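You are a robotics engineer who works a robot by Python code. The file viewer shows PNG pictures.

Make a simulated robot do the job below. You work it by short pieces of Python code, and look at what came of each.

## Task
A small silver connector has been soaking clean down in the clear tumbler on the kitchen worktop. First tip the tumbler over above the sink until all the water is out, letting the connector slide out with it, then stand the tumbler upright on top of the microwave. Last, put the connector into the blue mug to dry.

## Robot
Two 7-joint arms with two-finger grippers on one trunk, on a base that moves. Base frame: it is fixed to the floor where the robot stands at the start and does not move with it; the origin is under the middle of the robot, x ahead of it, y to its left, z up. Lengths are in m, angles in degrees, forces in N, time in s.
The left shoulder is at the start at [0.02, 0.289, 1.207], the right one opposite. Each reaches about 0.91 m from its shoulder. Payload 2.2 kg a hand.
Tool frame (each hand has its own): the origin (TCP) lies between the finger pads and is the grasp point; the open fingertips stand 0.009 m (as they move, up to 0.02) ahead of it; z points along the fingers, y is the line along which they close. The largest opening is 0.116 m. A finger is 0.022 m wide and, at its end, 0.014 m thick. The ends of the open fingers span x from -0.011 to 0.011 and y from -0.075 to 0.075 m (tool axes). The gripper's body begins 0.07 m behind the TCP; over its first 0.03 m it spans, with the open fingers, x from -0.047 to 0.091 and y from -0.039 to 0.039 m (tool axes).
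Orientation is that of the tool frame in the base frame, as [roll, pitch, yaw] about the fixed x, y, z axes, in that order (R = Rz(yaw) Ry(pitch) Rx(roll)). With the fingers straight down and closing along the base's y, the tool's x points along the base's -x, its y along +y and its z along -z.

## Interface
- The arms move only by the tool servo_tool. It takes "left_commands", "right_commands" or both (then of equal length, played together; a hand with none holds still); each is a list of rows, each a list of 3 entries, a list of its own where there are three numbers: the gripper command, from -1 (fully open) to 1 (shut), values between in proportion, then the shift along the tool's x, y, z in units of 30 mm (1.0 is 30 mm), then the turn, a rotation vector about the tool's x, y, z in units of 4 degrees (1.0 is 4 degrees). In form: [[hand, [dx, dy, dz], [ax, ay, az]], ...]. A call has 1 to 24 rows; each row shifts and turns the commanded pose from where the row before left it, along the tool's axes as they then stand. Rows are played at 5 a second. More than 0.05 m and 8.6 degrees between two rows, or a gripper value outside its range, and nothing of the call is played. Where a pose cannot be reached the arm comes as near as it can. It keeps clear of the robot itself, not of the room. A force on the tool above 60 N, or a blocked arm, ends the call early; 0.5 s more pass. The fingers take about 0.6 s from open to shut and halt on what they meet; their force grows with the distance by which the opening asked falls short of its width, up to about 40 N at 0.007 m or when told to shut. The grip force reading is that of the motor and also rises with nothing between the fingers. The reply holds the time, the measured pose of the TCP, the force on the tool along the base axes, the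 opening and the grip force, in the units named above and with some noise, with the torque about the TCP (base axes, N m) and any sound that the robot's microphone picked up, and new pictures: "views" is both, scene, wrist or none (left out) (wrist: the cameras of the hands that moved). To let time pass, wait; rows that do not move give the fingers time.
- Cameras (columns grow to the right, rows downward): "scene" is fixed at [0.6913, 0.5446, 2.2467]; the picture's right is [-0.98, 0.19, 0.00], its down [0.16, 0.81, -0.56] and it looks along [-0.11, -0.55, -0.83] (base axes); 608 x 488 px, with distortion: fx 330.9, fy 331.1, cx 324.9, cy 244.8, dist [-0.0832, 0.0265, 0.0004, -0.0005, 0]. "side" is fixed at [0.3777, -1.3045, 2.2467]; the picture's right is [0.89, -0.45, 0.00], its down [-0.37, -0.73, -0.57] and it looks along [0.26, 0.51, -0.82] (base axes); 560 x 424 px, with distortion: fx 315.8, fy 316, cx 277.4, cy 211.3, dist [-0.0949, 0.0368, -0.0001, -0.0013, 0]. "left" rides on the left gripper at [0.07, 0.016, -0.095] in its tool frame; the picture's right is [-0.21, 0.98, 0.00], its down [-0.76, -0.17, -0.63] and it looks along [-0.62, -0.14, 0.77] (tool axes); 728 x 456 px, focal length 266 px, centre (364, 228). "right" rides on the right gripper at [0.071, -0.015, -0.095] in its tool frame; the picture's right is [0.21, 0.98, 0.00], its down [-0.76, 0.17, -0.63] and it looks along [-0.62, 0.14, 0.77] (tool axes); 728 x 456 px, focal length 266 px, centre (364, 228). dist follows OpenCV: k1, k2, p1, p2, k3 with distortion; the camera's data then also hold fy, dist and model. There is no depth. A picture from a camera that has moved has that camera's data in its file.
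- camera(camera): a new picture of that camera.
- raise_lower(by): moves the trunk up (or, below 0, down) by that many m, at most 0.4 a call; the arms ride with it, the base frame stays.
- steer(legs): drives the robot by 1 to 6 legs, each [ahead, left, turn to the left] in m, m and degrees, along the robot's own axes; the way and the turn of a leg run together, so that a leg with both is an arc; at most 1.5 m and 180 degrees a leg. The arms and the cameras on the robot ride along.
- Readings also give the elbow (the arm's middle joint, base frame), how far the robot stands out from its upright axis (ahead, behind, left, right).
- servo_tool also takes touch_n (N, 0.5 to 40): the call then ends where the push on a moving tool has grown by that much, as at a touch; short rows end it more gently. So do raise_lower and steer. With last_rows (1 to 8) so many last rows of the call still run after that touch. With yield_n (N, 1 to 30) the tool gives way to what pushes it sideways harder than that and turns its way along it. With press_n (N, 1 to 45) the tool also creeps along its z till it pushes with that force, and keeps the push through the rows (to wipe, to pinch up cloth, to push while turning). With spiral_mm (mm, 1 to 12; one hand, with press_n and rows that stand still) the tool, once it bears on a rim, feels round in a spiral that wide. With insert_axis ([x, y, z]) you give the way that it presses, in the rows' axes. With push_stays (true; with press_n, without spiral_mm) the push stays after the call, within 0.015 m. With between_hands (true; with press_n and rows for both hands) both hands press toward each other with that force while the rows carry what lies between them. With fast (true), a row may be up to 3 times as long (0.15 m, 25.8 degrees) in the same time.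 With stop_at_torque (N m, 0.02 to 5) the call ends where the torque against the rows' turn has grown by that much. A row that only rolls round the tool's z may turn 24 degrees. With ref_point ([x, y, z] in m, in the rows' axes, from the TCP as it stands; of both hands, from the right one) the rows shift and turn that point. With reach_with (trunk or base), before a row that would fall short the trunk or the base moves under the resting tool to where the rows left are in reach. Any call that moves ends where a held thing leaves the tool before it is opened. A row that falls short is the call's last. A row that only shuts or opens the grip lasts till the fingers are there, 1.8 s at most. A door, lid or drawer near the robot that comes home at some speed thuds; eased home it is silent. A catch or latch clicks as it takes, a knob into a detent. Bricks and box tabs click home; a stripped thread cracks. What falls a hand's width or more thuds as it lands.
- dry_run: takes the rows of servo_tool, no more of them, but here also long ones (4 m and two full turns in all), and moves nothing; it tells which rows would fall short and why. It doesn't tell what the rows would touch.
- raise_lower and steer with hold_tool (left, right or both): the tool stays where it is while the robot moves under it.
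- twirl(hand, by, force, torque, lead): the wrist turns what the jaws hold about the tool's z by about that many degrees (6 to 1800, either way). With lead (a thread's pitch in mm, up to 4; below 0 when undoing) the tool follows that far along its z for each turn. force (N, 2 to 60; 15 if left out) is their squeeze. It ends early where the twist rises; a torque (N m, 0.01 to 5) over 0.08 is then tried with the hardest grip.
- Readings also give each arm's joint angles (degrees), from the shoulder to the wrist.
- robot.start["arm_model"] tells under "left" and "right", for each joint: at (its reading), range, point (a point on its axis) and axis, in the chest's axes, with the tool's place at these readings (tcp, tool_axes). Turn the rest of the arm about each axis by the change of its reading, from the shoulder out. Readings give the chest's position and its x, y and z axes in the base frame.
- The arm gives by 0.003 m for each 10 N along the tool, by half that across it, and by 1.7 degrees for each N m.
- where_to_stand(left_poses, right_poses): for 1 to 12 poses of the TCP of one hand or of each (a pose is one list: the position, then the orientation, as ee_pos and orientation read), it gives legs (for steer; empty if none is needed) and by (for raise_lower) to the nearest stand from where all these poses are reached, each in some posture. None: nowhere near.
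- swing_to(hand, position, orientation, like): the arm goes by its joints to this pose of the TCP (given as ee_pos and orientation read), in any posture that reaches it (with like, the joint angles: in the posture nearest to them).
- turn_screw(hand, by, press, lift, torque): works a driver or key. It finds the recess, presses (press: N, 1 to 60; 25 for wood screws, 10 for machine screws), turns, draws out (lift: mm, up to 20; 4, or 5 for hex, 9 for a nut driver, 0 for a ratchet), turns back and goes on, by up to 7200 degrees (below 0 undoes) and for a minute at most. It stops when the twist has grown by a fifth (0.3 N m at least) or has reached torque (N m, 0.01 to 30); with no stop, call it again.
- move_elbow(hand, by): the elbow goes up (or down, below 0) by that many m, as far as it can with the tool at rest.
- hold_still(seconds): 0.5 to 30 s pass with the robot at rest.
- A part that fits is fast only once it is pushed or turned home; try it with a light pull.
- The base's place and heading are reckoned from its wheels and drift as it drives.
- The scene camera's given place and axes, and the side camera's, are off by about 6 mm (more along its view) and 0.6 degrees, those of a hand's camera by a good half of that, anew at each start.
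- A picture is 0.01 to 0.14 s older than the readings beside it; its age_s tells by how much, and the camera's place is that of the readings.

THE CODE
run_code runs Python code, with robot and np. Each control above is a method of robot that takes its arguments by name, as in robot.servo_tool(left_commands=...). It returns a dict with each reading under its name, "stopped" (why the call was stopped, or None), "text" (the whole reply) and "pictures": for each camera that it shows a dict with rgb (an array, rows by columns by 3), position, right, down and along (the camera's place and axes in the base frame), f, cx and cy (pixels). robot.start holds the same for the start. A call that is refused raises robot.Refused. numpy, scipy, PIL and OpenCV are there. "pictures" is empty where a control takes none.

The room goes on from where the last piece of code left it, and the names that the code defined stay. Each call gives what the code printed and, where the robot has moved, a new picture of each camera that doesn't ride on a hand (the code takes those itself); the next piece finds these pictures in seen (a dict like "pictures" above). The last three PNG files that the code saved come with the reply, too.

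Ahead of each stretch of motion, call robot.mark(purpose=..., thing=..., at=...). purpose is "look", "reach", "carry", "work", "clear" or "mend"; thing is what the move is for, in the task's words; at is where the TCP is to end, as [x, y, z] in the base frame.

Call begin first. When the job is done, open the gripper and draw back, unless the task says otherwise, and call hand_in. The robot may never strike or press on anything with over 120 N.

Request:
begin()

```text
The code runs in /workdir/runs/start0.
time: 0.0
left_ee_pos: [0.4832, 0.2564, 1.2623]
left_orientation: [179.9, 0.0, -180.0]
left_force: [0.6, -0.5, -0.2]
left_moment: [-0.01, 0.01, 0.02]
left_width: 0.1144
left_finger_force: 0.0
left_joint angles: [148.6, 31.0, 46.6, 92.1, -43.1, -86.1, 40.1]
left_elbow: [0.2066, 0.4552, 1.4702]
right_ee_pos: [0.3682, -0.1598, 1.3224]
right_orientation: [-179.9, -0.2, -180.0]
right_force: [0.3, 0.0, -0.1]
right_moment: [-0.05, 0.02, -0.01]
right_width: 0.1144
right_finger_force: 0.1
right_joint angles: [170.0, 17.2, 39.8, 102.0, -19.9, -81.6, 41.8]
right_elbow: [0.1054, -0.3767, 1.5488]
trunk travel left (down, up): [-0.35, 0.14]
robot x, y, heading: [0.0012, -0.0003, -0.1]
stands out: [0.538, 0.275, 0.542, 0.452]
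chest position: [0.0043, 0.001, 1.2055]
chest axes: [[1.0, 0.0, -0.0032], [0.0, 1.0, -0.0007], [0.0032, 0.0007, 1.0]]
at 0 s; pictures: scene, side
```

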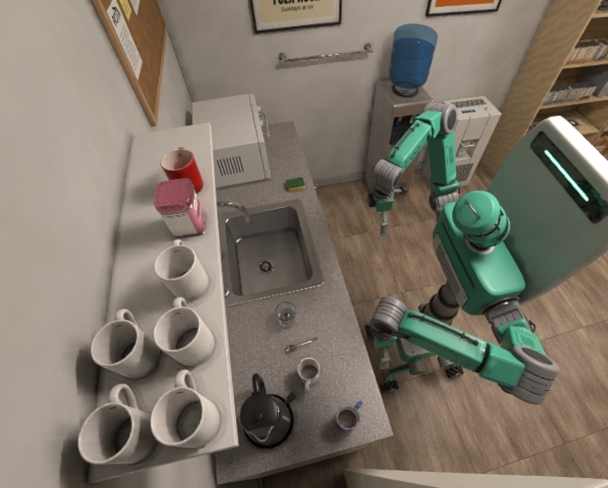

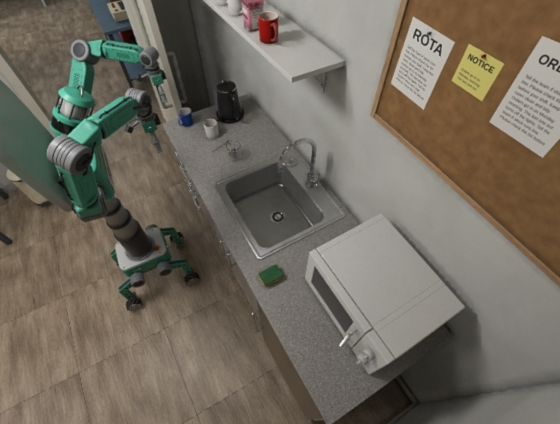

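```python
import numpy as np, cv2
from PIL import Image
print(robot.start.keys())
print(robot.start['arm_model'])
P={}
for c in ['scene','side','left','right']:
    r=robot.camera(camera=c)
    P[c]=r['pictures'][c]
    print(c,{k:v for k,v in P[c].items() if k!='rgb'})
def sv(a,name,box=None,s=1):
    if box: a=a[box[1]:box[3],box[0]:box[2]]
    a=cv2.resize(a,None,fx=s,fy=s,interpolation=cv2.INTER_CUBIC)
    Image.fromarray(a).save(name)
sv(P['scene']['rgb'],'a.png',(180,80,420,488),3)
sv(P['side']['rgb'],'b.png',(140,60,480,400),3)
sv(np.vstack([P['left']['rgb'],P['right']['rgb']]),'c.png',None,1.5)
```

```text
dict_keys(['stopped', 'text', 'time', 'left_ee_pos', 'left_orientation', 'left_force', 'left_moment', 'left_width', 'left_finger_force', 'left_joint angles', 'left_elbow', 'right_ee_pos', 'right_orientation', 'right_force', 'right_moment', 'right_width', 'right_finger_force', 'right_joint angles', 'right_elbow', 'trunk travel left (down, up)', 'robot x, y, heading', 'stands out', 'chest position', 'chest axes', 'pictures', 'arm_model'])
{'left': {'at': [148.57, 30.95, 46.64, 92.15, -43.08, -86.08, 40.11], 'range': [[-66.0, 170.0], [-23.0, 147.0], [-147.0, 147.0], [2.0, 144.0], [-164.0, 164.0], [-115.0, 115.0], [-172.0, 172.0]], 'point': [[0.0161, 0.2148, 0.0012], [0.0161, 0.2877, 0.0013], [0.0647, 0.3438, 0.0814], [0.2025, 0.4552, 0.2672], [0.2994, 0.4015, 0.2831], [0.4739, 0.2547, 0.2685], [0.4742, 0.2548, 0.2135]], 'axis': [[0.0, -1.0, -0.0007], [-0.855, -0.0004, 0.5187], [-0.4448, -0.5138, -0.7336], [0.4385, 0.5893, -0.6786], [-0.7637, 0.6423, 0.0643], [-0.6438, -0.7651, -0.0042], [-0.0058, -0.0006, 1.0]], 'slides': [False, False, False, False, False, False, False], 'tcp': [0.4751, 0.2549, 0.0608], 'tool_axes': [[-1.0, -0.0005, -0.0058], [-0.0005, 1.0, 0.0006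], [0.0058, 0.0006, -1.0]]}, 'right': {'at': [170.02, 17.21, 39.8, 102.03, -19.86, -81.64, 41.82], 'range': [[-66.0, 170.0], [-23.0, 147.0], [-147.0, 147.0], [2.0, 144.0], [-164.0, 164.0], [-115.0, 115.0], [-172.0, 172.0]], 'point': [[0.0161, -0.2165, 0.0009], [0.0161, -0.2895, 0.0009], [0.0339, -0.3218, 0.1036], [0.1, -0.3783, 0.3452], [0.1894, -0.3124, 0.3592], [0.3581, -0.1617, 0.3269], [0.3584, -0.1616, 0.2719]], 'axis': [[0.0, -1.0, -0.0007], [0.9854, 0.0001, -0.1701], [0.1625, -0.2965, 0.9411], [-0.5921, 0.7337, 0.3334], [0.7381, 0.6598, -0.1411], [0.6668, -0.7453, 0.0032], [0.0053, 0.0005, -1.0]], 'slides': [False, False, False, False, False, False, False], 'tcp': [0.3592, -0.1616, 0.1193], 'tool_axes': [[-1.0, 0.0, -0.0053], [0.0, 1.0, 0.0005], [0.0053, 0.0005, -1.0]]}}
scene {'position': array([0.6913, 0.5446, 2.2467]), 'right': array([-0.9811,  0.1935,  0.    ]), 'down': array([ 0.1602,  0.812 , -0.5613]), 'along': array([-0.1086, -0.5506, -0.8276]), 'f': 330.9, 'cx': 324.9, 'cy': 244.8, 'fy': 331.1, 'dist': array([-0.0832,  0.0265,  0.0004, -0.0005,  0.    ]), 'model': 'radial', 'age_s': 0.024}
side {'position': array([ 0.3777, -1.3045,  2.2467]), 'right': array([ 0.8913, -0.4534,  0.    ]), 'down': array([-0.3723, -0.7319, -0.5706]), 'along': array([ 0.2587,  0.5086, -0.8212]), 'f': 315.8, 'cx': 277.4, 'cy': 211.3, 'fy': 316.0, 'dist': array([-0.0949,  0.0368, -0.0001, -0.0013,  0.    ]), 'model': 'radial', 'age_s': 0.024}
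left {'position': array([0.4113, 0.2739, 1.3561]), 'right': array([ 2.125e-01,  9.772e-01, -2.000e-04]), 'down': array([ 0.7574, -0.1646,  0.6319]), 'along': array([ 0.6173, -0.1345, -0.7751]), 'f': 266.5, 'cx': 364.0, 'cy': 228.0, 'age_s': 0.033}
right {'position': array([ 0.2983, -0.1748,  1.4172]), 'right': array([-0.2139,  0.9769, -0.001 ]), 'down': array([0.7581, 0.1666, 0.6305]), 'along': array([ 0.616 ,  0.1341, -0.7762]), 'f': 266.5, 'cx': 364.0, 'cy': 228.0, 'age_s': 0.042}
at 0 s; pictures: a.png, b.png, c.png
```

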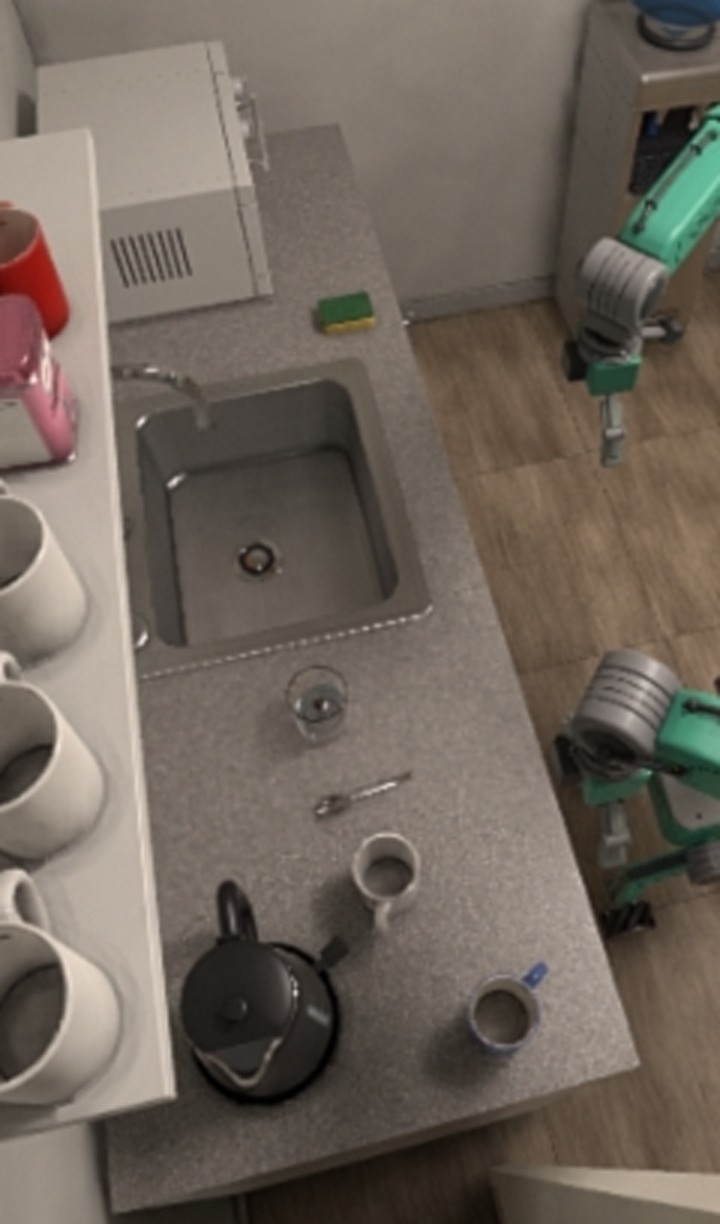

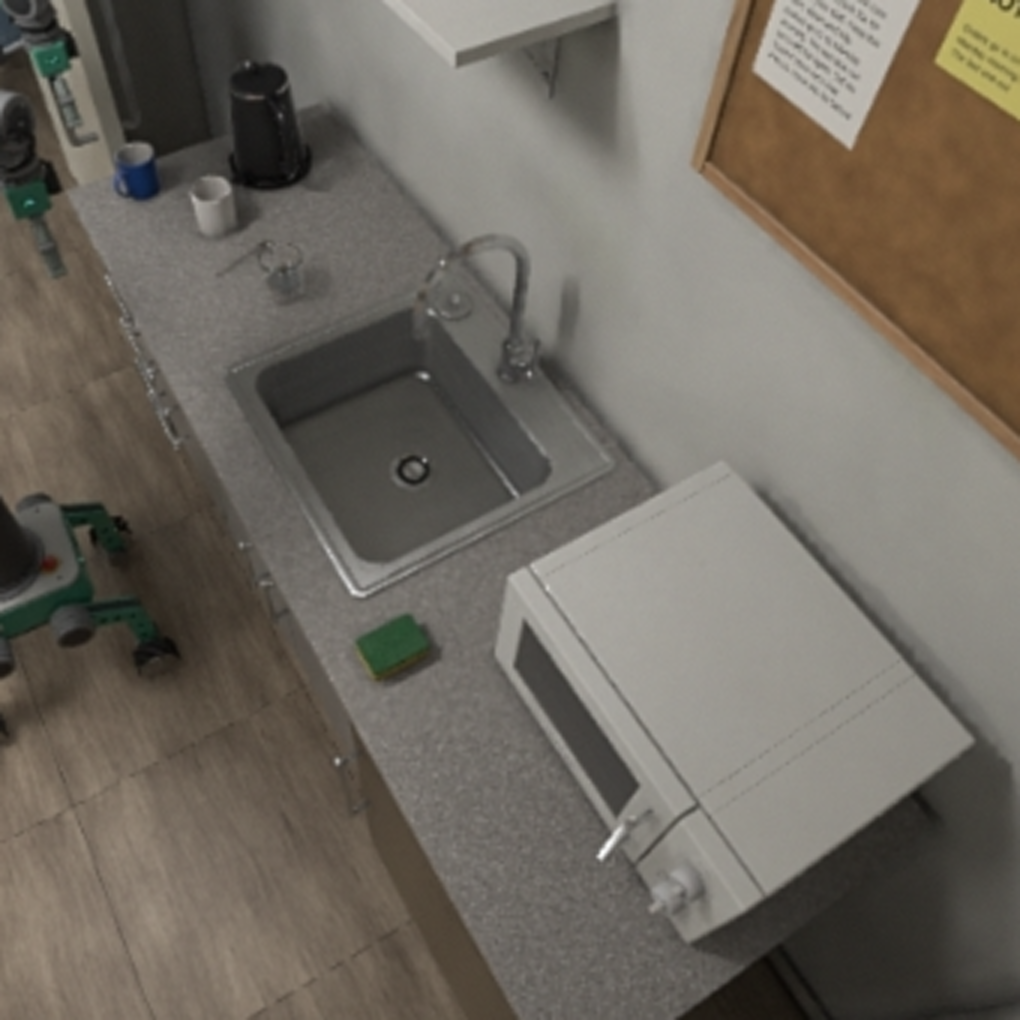

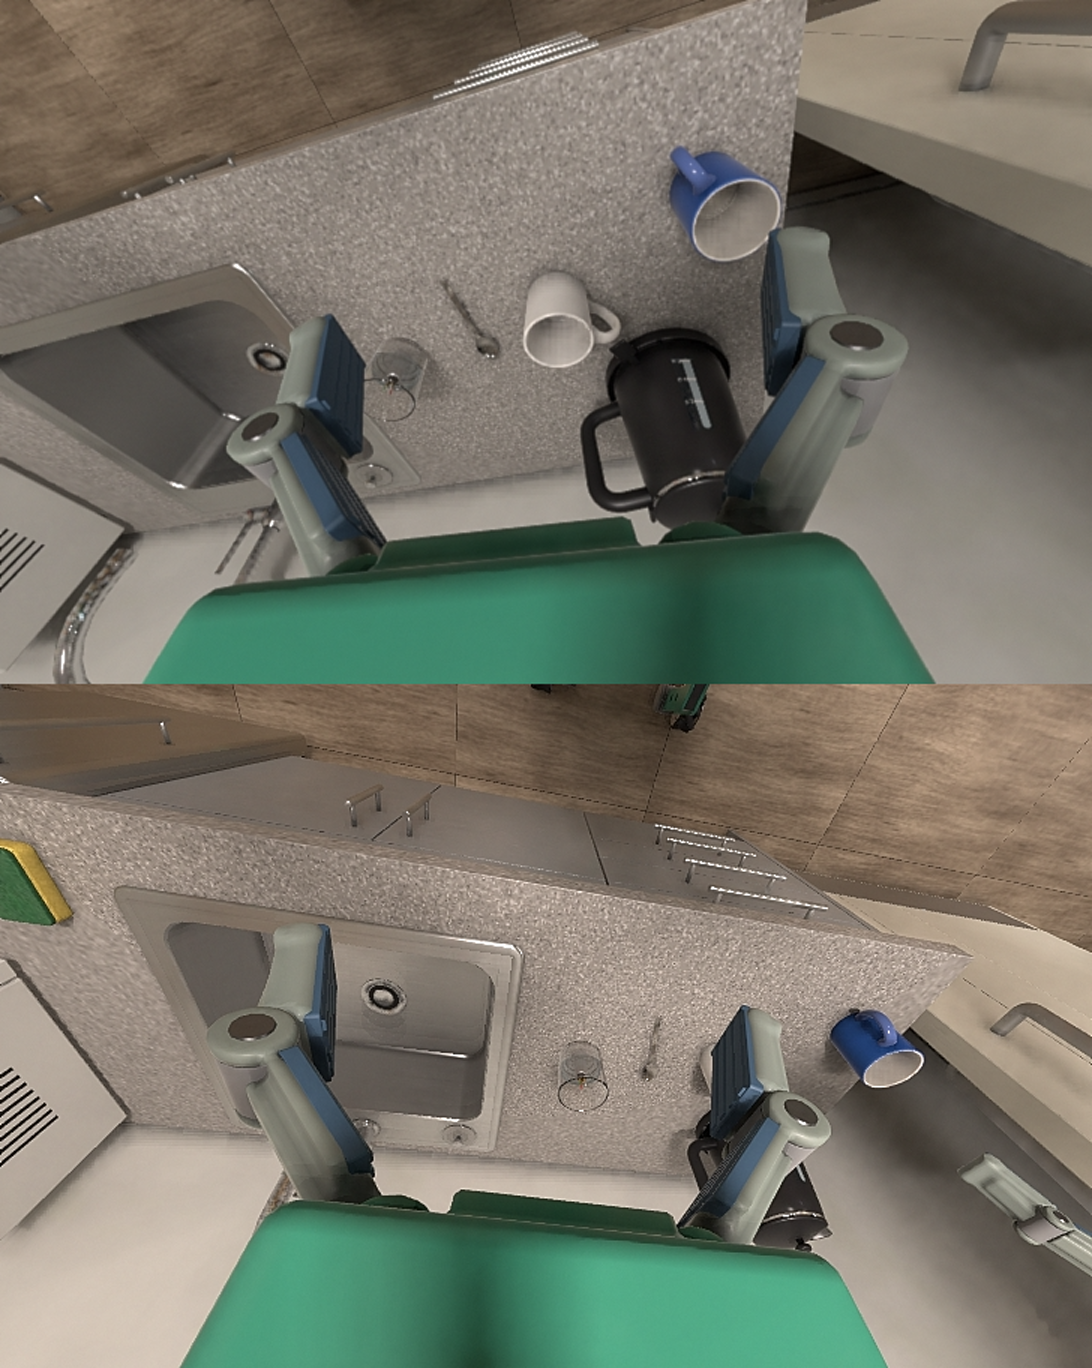

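```python
from scipy.spatial.transform import Rotation as Rot
def ray(p,u,v):
    f=p['f'];fy=p.get('fy',f)
    K=np.array([[f,0,p['cx']],[0,fy,p['cy']],[0,0,1.]])
    d=np.array(p.get('dist',np.zeros(5)),float)
    x,y=cv2.undistortPoints(np.array([[[u,v]]],float),K,d)[0,0]
    r=x*np.array(p['right'])+y*np.array(p['down'])+np.array(p['along'])
    return np.array(p['position']),r/np.linalg.norm(r)
def proj(p,X):
    X=np.atleast_2d(np.array(X,float))-np.array(p['position'])
    c=np.stack([X@np.array(p['right']),X@np.array(p['down']),X@np.array(p['along'])],1)
    f=p['f'];fy=p.get('fy',f)
    K=np.array([[f,0,p['cx']],[0,fy,p['cy']],[0,0,1.]])
    d=np.array(p.get('dist',np.zeros(5)),float)
    return cv2.projectPoints(c,np.zeros(3),np.zeros(3),K,d)[0][:,0]
def tri(*obs):
    A=np.zeros((3,3));b=np.zeros(3);R=[]
    for p,u,v in obs:
        o,r=ray(p,u,v);M=np.eye(3)-np.outer(r,r);A+=M;b+=M@o;R.append((o,M))
    X=np.linalg.solve(A,b)
    return X.round(4),[round(float(np.linalg.norm(M@(X-o))),4) for o,M in R]
def onz(p,u,v,z):
    o,r=ray(p,u,v);return (o+r*(z-o[2])/r[2]).round(4)
def crop(p,box,s,step=10):
    a=p['rgb'] if isinstance(p,dict) else p
    a=a[box[1]:box[3],box[0]:box[2]]
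    a=cv2.resize(a,None,fx=s,fy=s,interpolation=cv2.INTER_CUBIC).copy()
    for u in range((box[0]//step+1)*step,box[2],step):
        x=int((u-box[0]+.5)*s);cv2.line(a,(x,0),(x,8),(255,255,0),1);cv2.putText(a,str(u),(x-12,20),0,.38,(255,255,0),1)
    for v in range((box[1]//step+1)*step,box[3],step):
        y=int((v-box[1]+.5)*s);cv2.line(a,(0,y),(8,y),(255,255,0),1);cv2.putText(a,str(v),(10,y+4),0,.38,(255,255,0),1)
    return a
def save(a,n): Image.fromarray(a).save(n)
save(np.vstack([np.hstack([crop(P['scene'],(260,290,310,340),10),crop(P['side'],(210,125,260,175),10)]),np.hstack([crop(P['left'],(240,220,290,290),10)[:700],crop(P['right'],(365,225,415,295),10)])]),'a.png')
save(crop(P['right'],(60,110,380,330),4,20),'b.png')
save(crop(P['scene'],(200,180,340,320),8,10),'c.png')
```

```text
at 0 s; pictures: a.png, b.png, c.png
```

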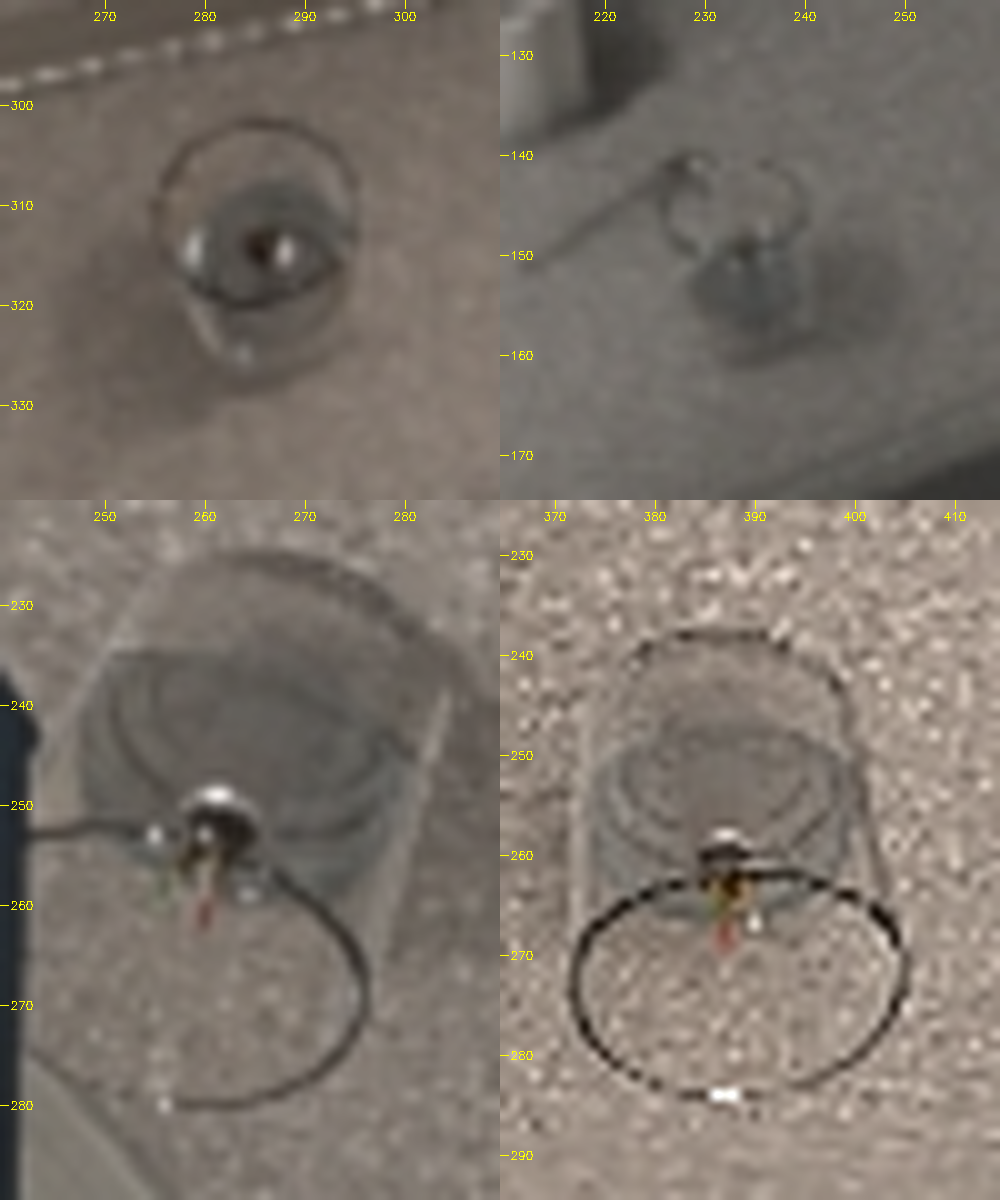

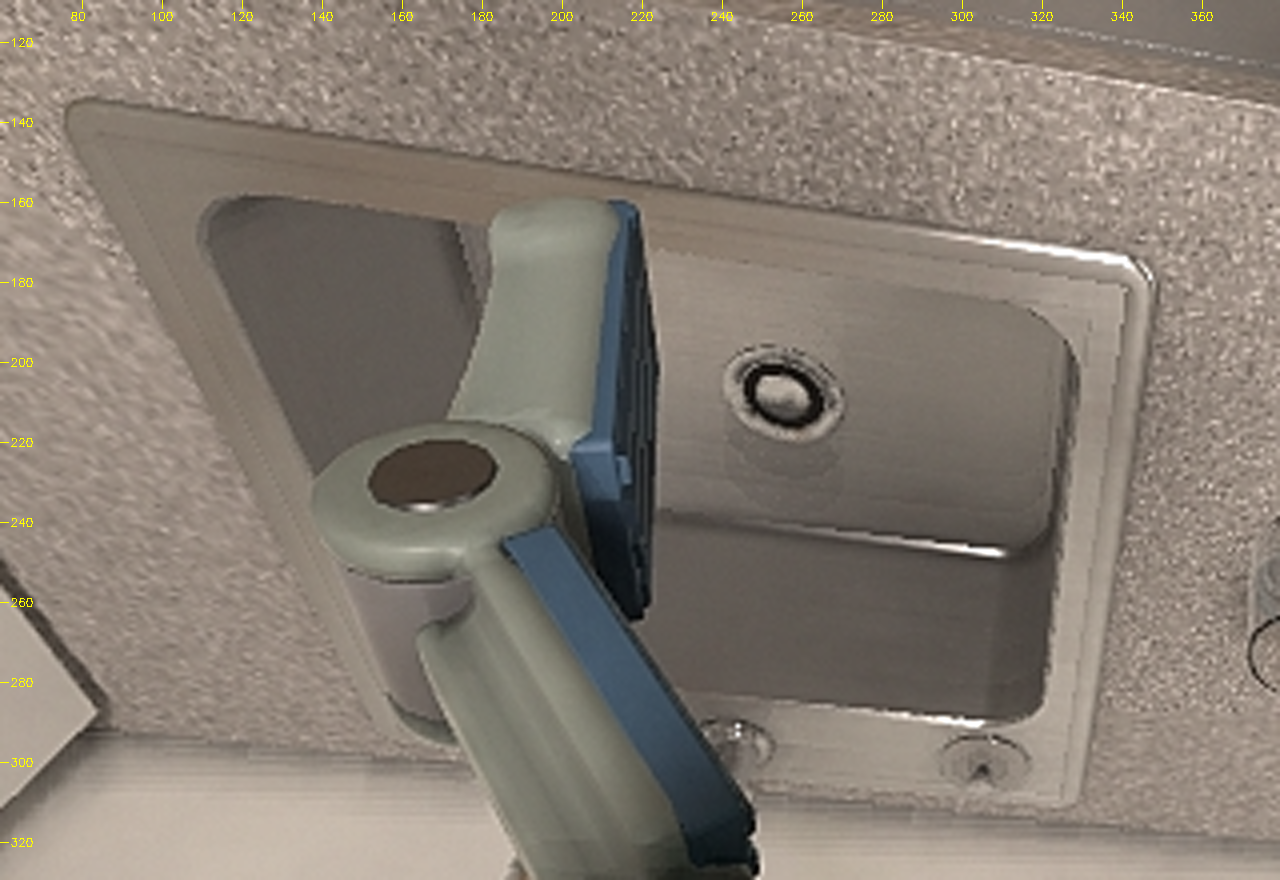

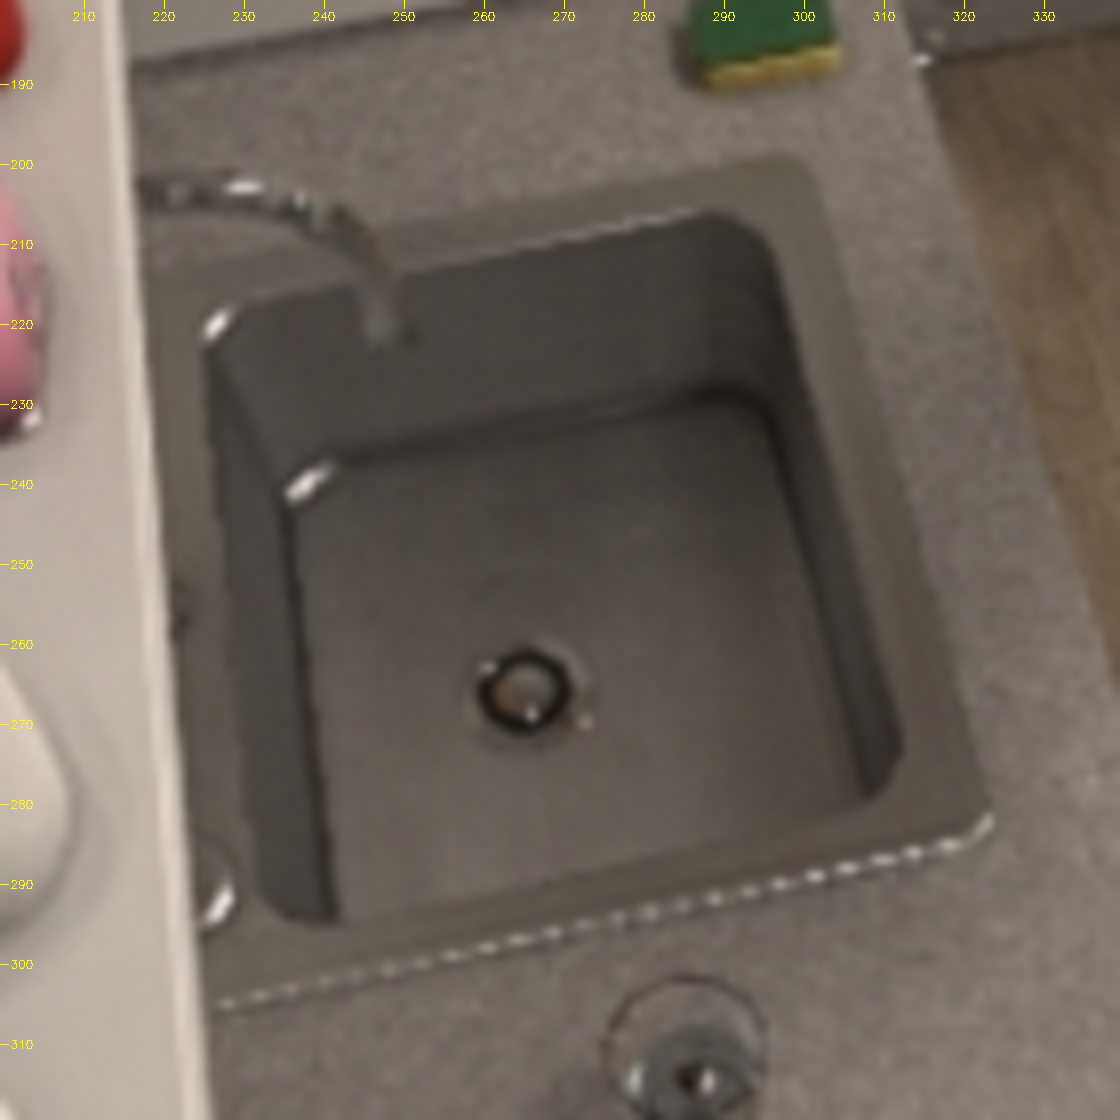

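```python
S,D,L,Rr=P['scene'],P['side'],P['left'],P['right']
print('rim c',tri((S,285.2,310.7),(D,233,145),(L,258,266.5),(Rr,388.4,273)))
print('rim c hands',tri((L,258,266.5),(Rr,388.4,273)))
print('conn',tri((S,285.6,314.4),(D,234,149.5),(L,261,252),(Rr,387,260.5)))
print('drain',tri((S,265,266),(D,277.3,216.3),(L,178,238.5),(Rr,255.5,208)))
print('sink corner near-left',tri((S,323.5,283.5),(D,215.5,184),(L,158,176),(Rr,348,175)))
print('sink corner near-right',tri((S,299.5,198.5),(D,259,258.5),(Rr,75,135)))
save(crop(D,(200,120,360,280),7,10),'a.png')
save(crop(D,(290,200,480,390),6,10),'b.png')
save(np.hstack([crop(S,(185,85,285,195),7,10),crop(S,(325,380,395,490),7,10)[:770].tolist() and np.pad(crop(S,(325,380,395,488),7,10),((0,14),(0,0),(0,0)))]),'c.png')
```

```text
rim c (array([ 0.7507, -0.0112,  0.9964]), [0.0084, 0.0043, 0.003, 0.0061])
rim c hands (array([ 0.753 , -0.0163,  0.9946]), [0.0016, 0.0016])
conn (array([ 0.7505, -0.0126,  0.9585]), [0.0089, 0.0074, 0.0074, 0.0055])
drain (array([ 0.831 , -0.4005,  0.7351]), [0.0095, 0.0062, 0.0095, 0.0034])
sink corner near-left (array([ 0.5689, -0.1506,  0.9035]), [0.0105, 0.0105, 0.0074, 0.0016])
sink corner near-right (array([ 0.5962, -0.6751,  0.9072]), [0.0057, 0.0046, 0.0026])
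at 0 s; pictures: a.png, b.png, c.png
```

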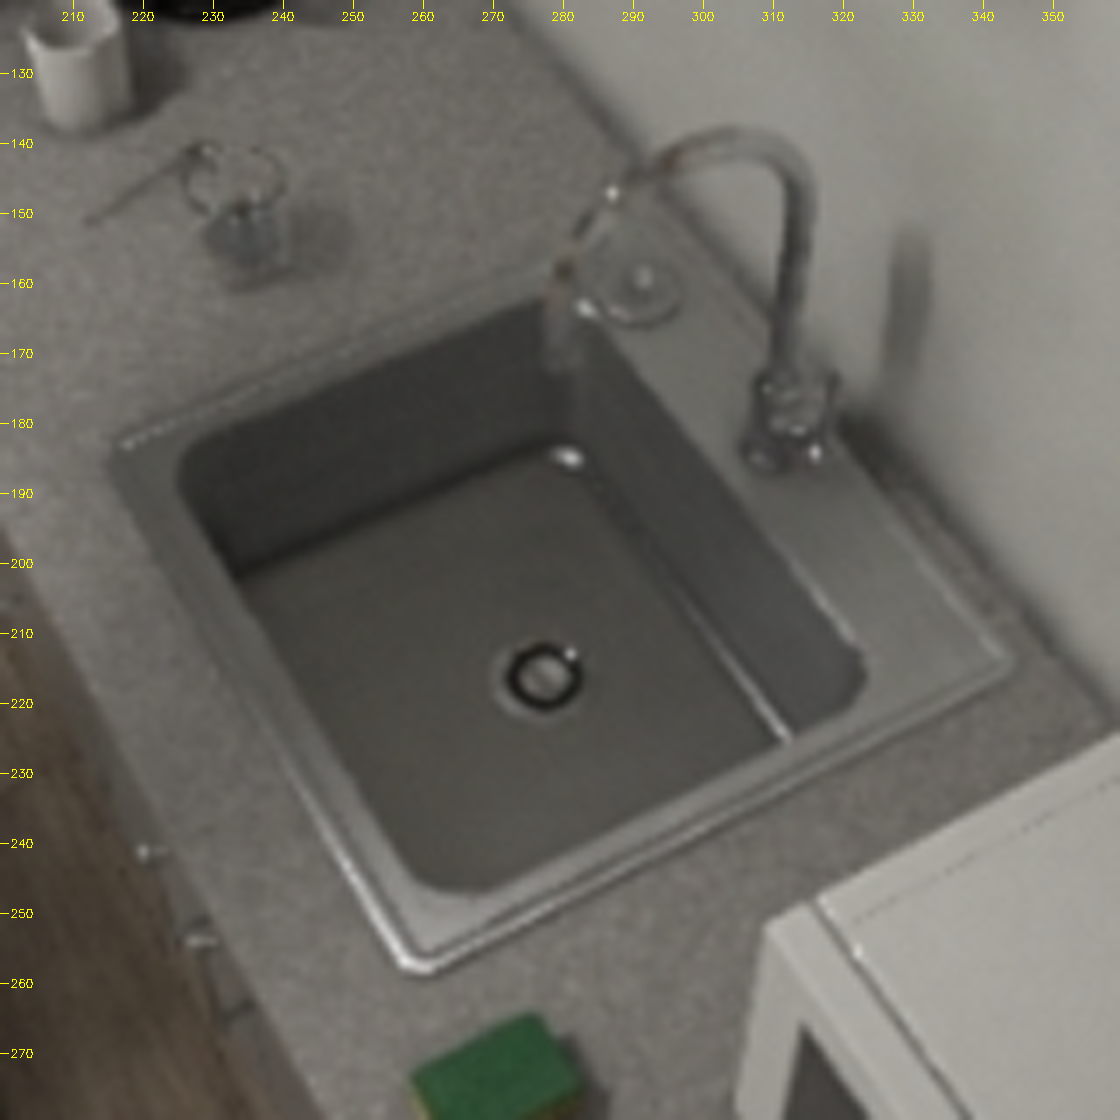

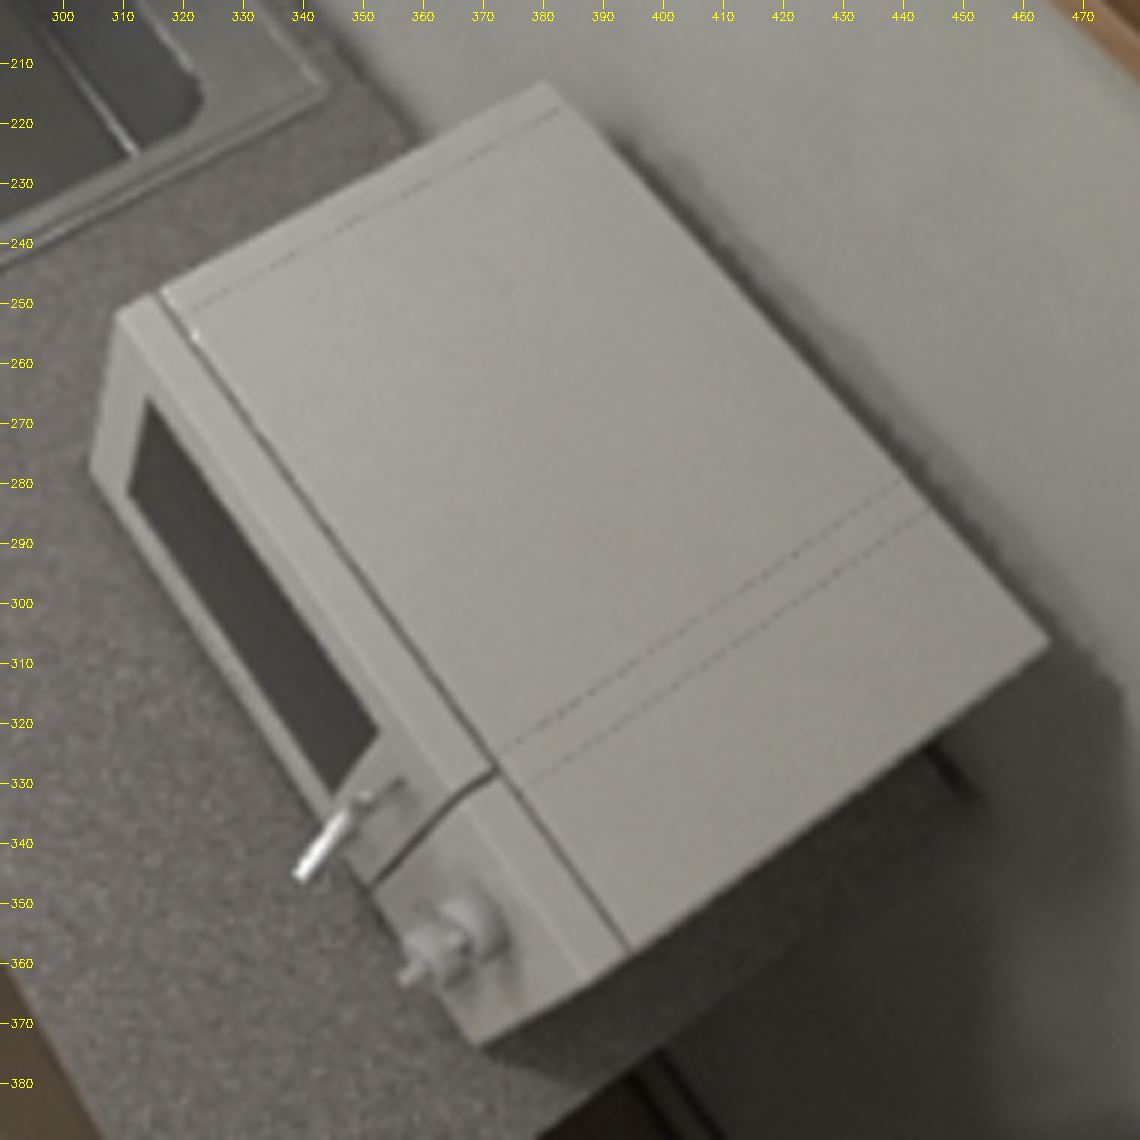

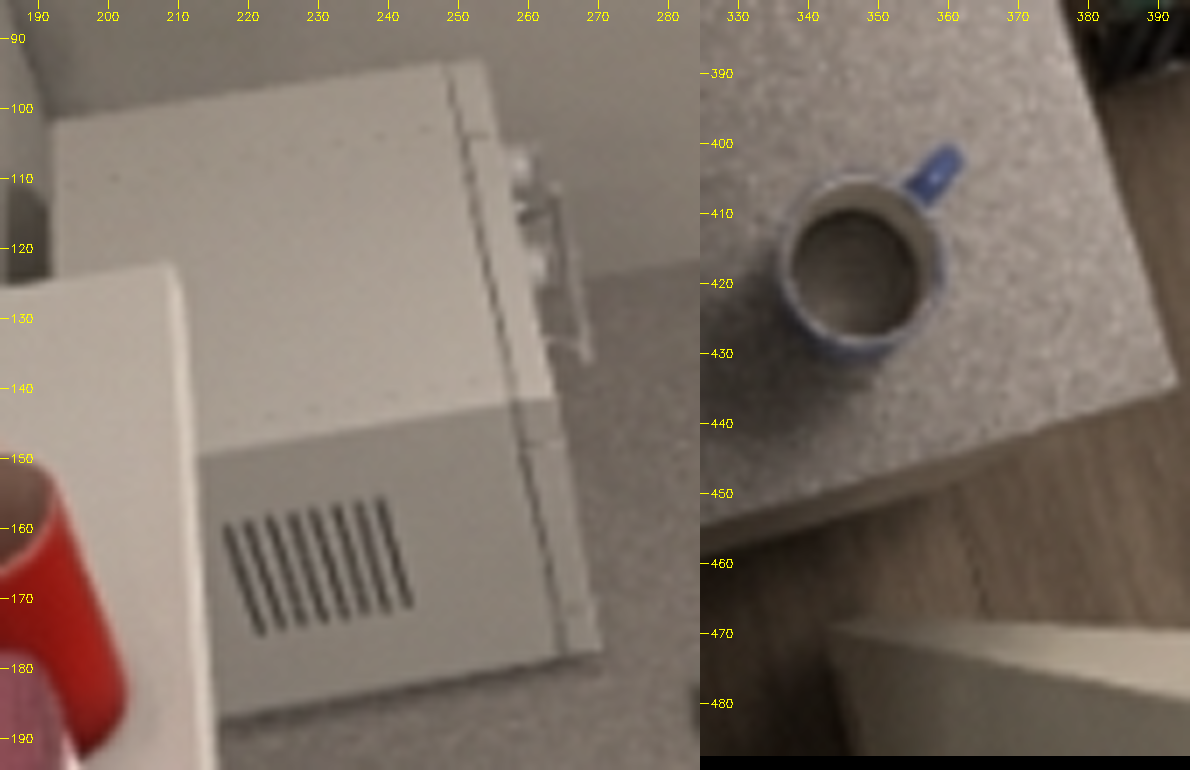

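```python
print('mw top front-left',tri((S,263.5,141.3),(D,309,251.7)))
print('mw top front-right',tri((S,253.5,93.2),(D,388,363)))
print('mw top back-right',tri((S,192,101.7),(D,464.5,306.5)))
print('mw bottom front-left',tri((S,270.3,177.3),(D,304.5,277.7)))
print('mw back-left',onz(D,380,213,1.14))
print('spout',tri((S,247,222),(D,279.5,173)))
print('spout top',tri((S,222,203),(D,304,140)))
print('tap base',onz(D,309,185,.905))
print('blue mug',tri((S,347.7,416.6),(D,185,111),(L,490.5,145.5),(Rr,594,257)))
print('white mug',tri((S,308.3,368.3),(D,210.5,123),(L,372,226)))
print('counter corner',tri((S,392.5,434.3),(Rr,649,180)))
for n,uv in dict(a=(225,187),b=(282,161),c=(324,216),d=(261,248)).items(): print('bowl top',n,onz(D,*uv,.905))
for uv in [(231,294),(312.5,277),(293,207),(225,220)]: print('bowl top S',onz(S,*uv,.905))
for uv in [(236,239),(295,229),(309,278),(241,294)]: print('floor S',onz(S,*uv,.735))
print('shelf corner',tri((S,209.5,122),(D,292,78)))
print('spoon',onz(Rr,438,222,.903),onz(Rr,431,261,.903))
for z in (.995,):
  for p,uvs in [(Rr,[(372,273),(405,271),(389,262),(387,284)]),(L,[(276,269),(257,280),(255,252.5)]),(S,[(275.3,311),(295,310),(285,301.7),(285,319.7)])]:
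    print([onz(p,*uv,z) for uv in uvs])
print('base',onz(Rr,386,238,.902),onz(Rr,373,248,.902),onz(Rr,399.5,247,.902),onz(L,266,224.5,.902),onz(S,286,329,.902))
save(crop(L,(420,70,540,190),7,10),'a.png')
save(S['rgb'],'b.png')
sv(D['rgb'],'b.png',None,2)
sv(S['rgb'],'c.png',None,2)
```

```text
mw top front-left (array([ 0.7363, -0.8584,  1.1668]), [0.004, 0.004])
mw top front-right (array([ 0.7596, -1.3215,  1.1654]), [0.0065, 0.0065])
mw top back-right (array([ 1.1151, -1.3043,  1.1716]), [0.0053, 0.0053])
mw bottom front-left (array([ 0.7361, -0.8585,  0.9142]), [0.0051, 0.0051])
mw back-left [ 1.1154 -0.827   1.14  ]
spout (array([ 0.8516, -0.4005,  1.1032]), [0.0026, 0.0026])
spout top (array([ 0.9482, -0.401 ,  1.26  ]), [0.0236, 0.0236])
tap base [ 1.0352 -0.3954  0.905 ]
blue mug (array([0.5965, 0.4202, 0.9947]), [0.0104, 0.0052, 0.0059, 0.0081])
white mug (array([0.6984, 0.2322, 0.9961]), [0.0083, 0.0071, 0.0065])
counter corner (array([0.4398, 0.5052, 0.8928]), [0.0069, 0.0069])
bowl top a [ 0.6179 -0.1989  0.905 ]
bowl top b [ 0.9862 -0.1675  0.905 ]
bowl top c [ 1.0003 -0.6082  0.905 ]
bowl top d [ 0.6333 -0.6287  0.905 ]
bowl top S [ 0.9797 -0.1682  0.905 ]
bowl top S [ 0.6058 -0.1836  0.905 ]
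bowl top S [ 0.6347 -0.6192  0.905 ]
bowl top S [ 0.995  -0.6016  0.905 ]
floor S [ 0.9753 -0.5965  0.735 ]
floor S [ 0.6393 -0.601   0.735 ]
floor S [ 0.6138 -0.2736  0.735 ]
floor S [ 0.9662 -0.249   0.735 ]
shelf corner (array([ 0.882 , -0.4204,  1.6089]), [0.0041, 0.0041])
spoon [0.6492 0.0864 0.903 ] [0.7814 0.12   0.903 ]
[array([ 0.7633, -0.054 ,  0.995 ]), array([0.7398, 0.02  , 0.995 ]), array([ 0.7186, -0.0249,  0.995 ]), array([ 0.7946, -0.0086,  0.995 ])]
[array([0.7649, 0.0169, 0.995 ]), array([ 0.7879, -0.0358,  0.995 ]), array([ 0.7135, -0.0028,  0.995 ])]
[array([ 0.7862, -0.01  ,  0.995 ]), array([7.073e-01, 9.000e-04, 9.950e-01]), array([ 0.7424, -0.0431,  0.995 ]), array([0.7525, 0.0343, 0.995 ])]
base [ 0.7274 -0.0235  0.902 ] [ 0.7688 -0.0479  0.902 ] [0.7502 0.0197 0.902 ] [ 0.7181 -0.0111  0.902 ] [0.7583 0.0382 0.902 ]
at 0 s; pictures: a.png, b.png, c.png
```

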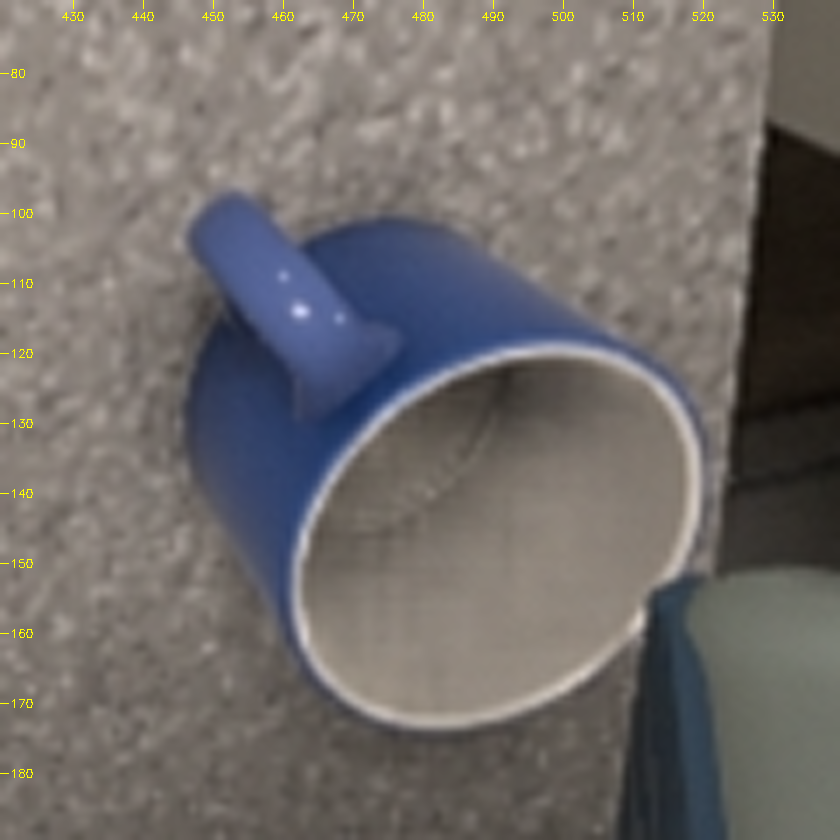

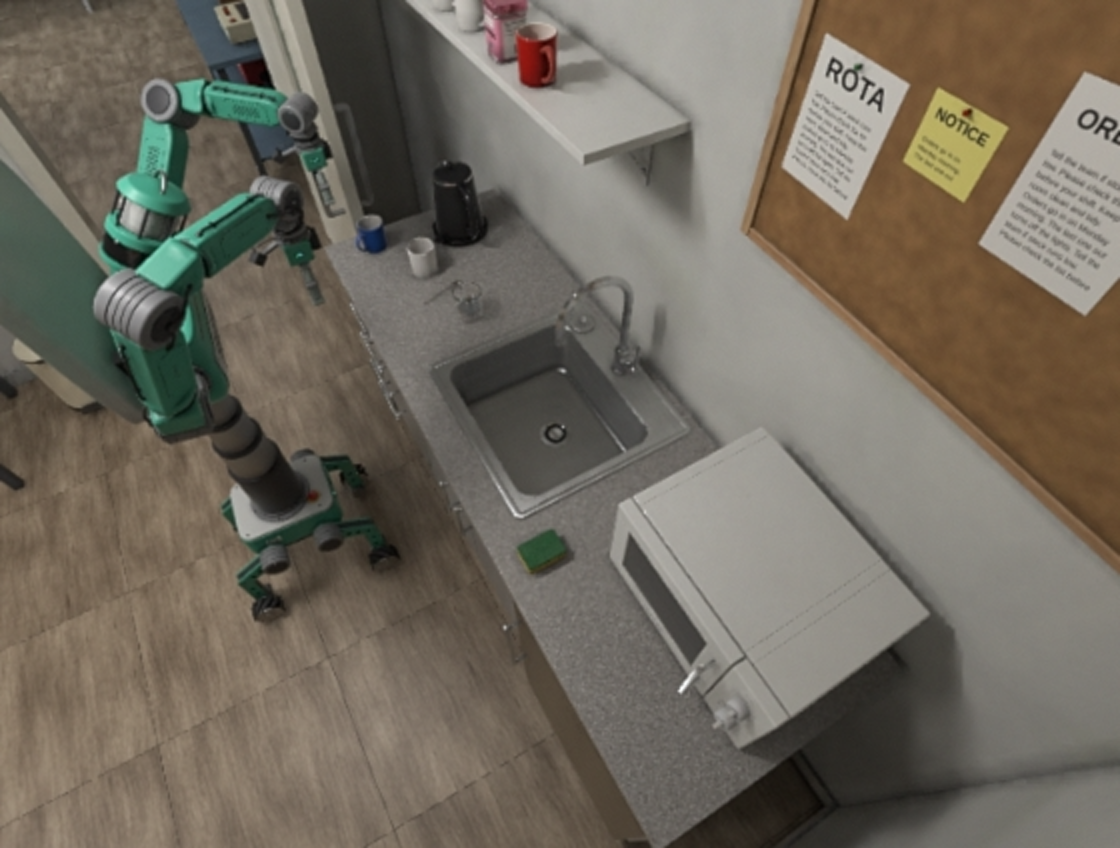

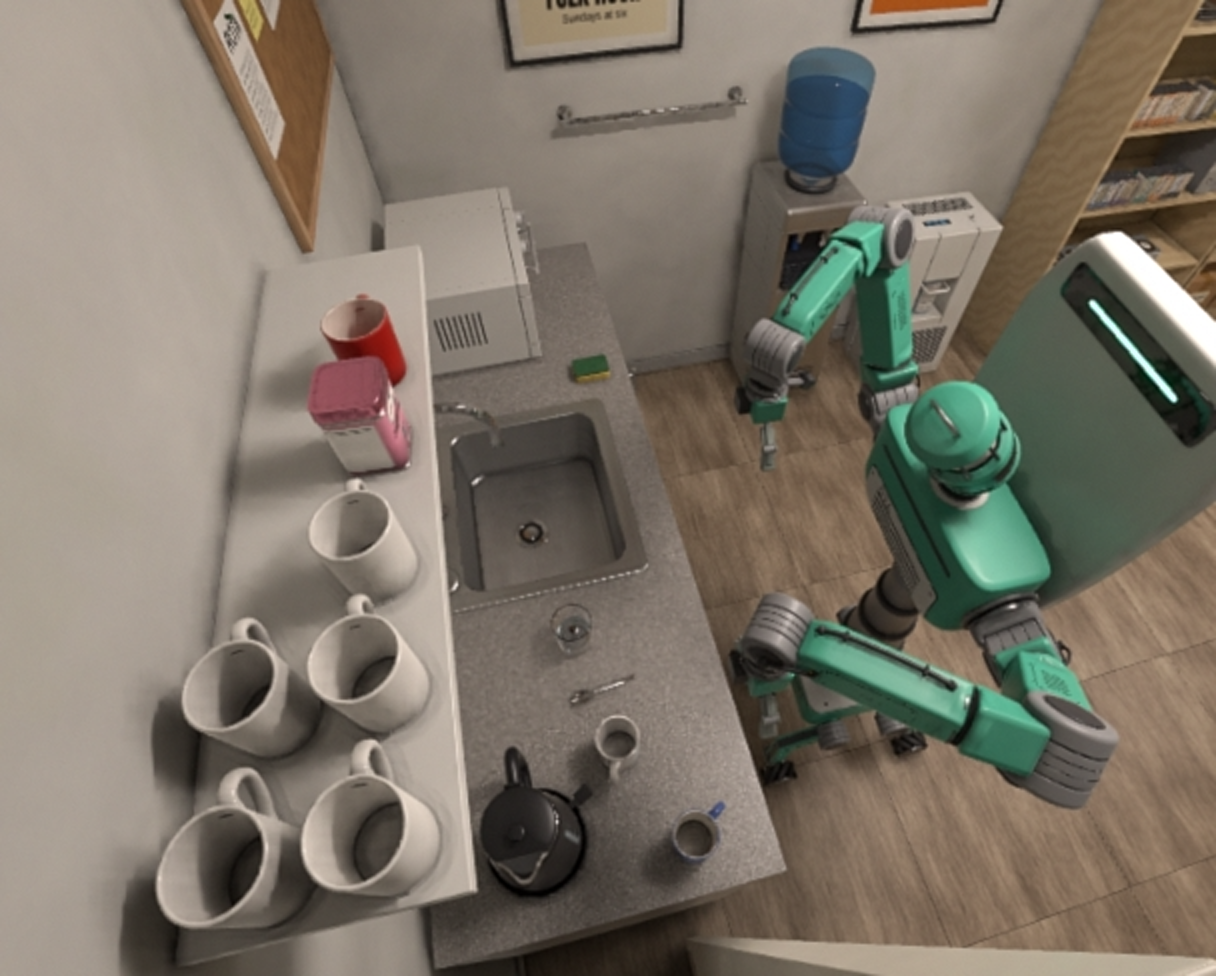

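```python
for uv in [(192,279),(133,304),(177,237),(199,280)]: print('wheel',onz(D,*uv,.04))
print('wheels S',onz(S,389,385,.04),onz(S,455,372,.04))
print('counter edge',onz(Rr,10,70,.902),onz(Rr,380,136,.902),onz(Rr,640,178,.902),onz(L,0,163,.902),onz(L,490,3,.902), onz(S,292.5,121.5,.902))
print('handles',tri((Rr,439,96),(L,289,65)),tri((Rr,474,137),(L,319,50)))
print('door',tri((S,345,469),(L,530,87)))
print('panel', [ray(S,555,117),ray(S,520,303),ray(D,72,210)])
print('panel bottom',tri((S,520,303),(D,72,210)))
print('cooler',onz(S,368,187,0),onz(S,316,186,0),onz(S,430,184,0))
AM=robot.start['arm_model']
def fk(h,q,full=False):
    m=AM[h];R=np.eye(3);t=np.zeros(3);pts=[];axs=[]
    for i in range(7):
        p=np.array(m['point'][i]);a=np.array(m['axis'][i]);a=a/np.linalg.norm(a)
        pts.append(R@p+t);axs.append(R@a)
        Ri=Rot.from_rotvec(a*np.radians(q[i]-m['at'][i])).as_matrix()
        t=R@(p-Ri@p)+t;R=R@Ri
    T=np.array(m['tool_axes']).T
    u,_,vt=np.linalg.svd(T);T=u@vt
    out=(R@np.array(m['tcp'])+t,R@T)
    return out+(np.array(pts),np.array(axs)) if full else out
print(fk('right',AM['right']['at']))
print(robot.start['text'])
save(crop(Rr,(200,0,728,200),2,50),'a.png')
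```

```text
wheel [ 0.2252 -0.1974  0.04  ]
wheel [-0.2242 -0.1914  0.04  ]
wheel [0.231  0.2054 0.04  ]
wheel [ 0.2698 -0.2284  0.04  ]
wheels S [0.2103 0.2089 0.04  ] [-0.2367  0.2222  0.04  ]
counter edge [ 0.5004 -0.741   0.902 ] [ 0.4753 -0.1047  0.902 ] [0.4434 0.4664 0.902 ] [ 0.4809 -0.4247  0.902 ] [0.4385 0.4358 0.902 ] [ 0.5345 -1.3677  0.902 ]
handles (array([0.455 , 0.0724, 0.5857]), [0.019, 0.019]) (array([0.469 , 0.1673, 0.7206]), [0.0185, 0.0185])
door (array([0.6136, 0.5868, 0.7293]), [0.0066, 0.0066])
panel [(array([0.6913, 0.5446, 2.2467]), array([-0.68270681, -0.5669299 , -0.46097929])), (array([0.6913, 0.5446, 2.2467]), array([-0.57084697, -0.24155922, -0.78471835])), (array([ 0.3777, -1.3045,  2.2467]), array([-0.28138014,  0.67761134, -0.67946162]))]
panel bottom (array([-0.2518,  0.1164,  0.8612]), [0.0535, 0.0535])
cooler [-0.1253 -1.5125  0.    ] [ 0.3495 -1.6181  0.    ] [-0.7178 -1.4411  0.    ]
(array([ 0.3592, -0.1616,  0.1193]), array([[-9.99985955e-01, -1.32497184e-06,  5.29992490e-03],
       [ 1.32497184e-06,  9.99999875e-01,  4.99992915e-04],
       [-5.29992490e-03,  4.99992915e-04, -9.99985830e-01]]))
time: 0.0
left_ee_pos: [0.4832, 0.2564, 1.2623]
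left_orientation: [179.9, 0.0, -180.0]
left_force: [0.6, -0.5, -0.2]
left_moment: [-0.01, 0.01, 0.02]
left_width: 0.1144
left_finger_force: 0.0
left_joint angles: [148.6, 31.0, 46.6, 92.1, -43.1, -86.1, 40.1]
left_elbow: [0.2066, 0.4552, 1.4702]
right_ee_pos: [0.3682, -0.1598, 1.3224]
right_orientation: [-179.9, -0.2, -180.0]
right_force: [0.3, 0.0, -0.1]
right_moment: [-0.05, 0.02, -0.01]
right_width: 0.1144
right_finger_force: 0.1
right_joint angles: [170.0, 17.2, 39.8, 102.0, -19.9, -81.6, 41.8]
right_elbow: [0.1054, -0.3767, 1.5488]
trunk travel left (down, up): [-0.35, 0.14]
robot x, y, heading: [0.0012, -0.0003, -0.1]
stands out: [0.538, 0.275, 0.542, 0.452]
chest position: [0.0043, 0.001, 1.2055]
chest axes: [[1.0, 0.0, -0.0032], [0.0, 1.0, -0.0007], [0.0032, 0.0007, 1.0]]
at 0 s; pictures: a.png
```

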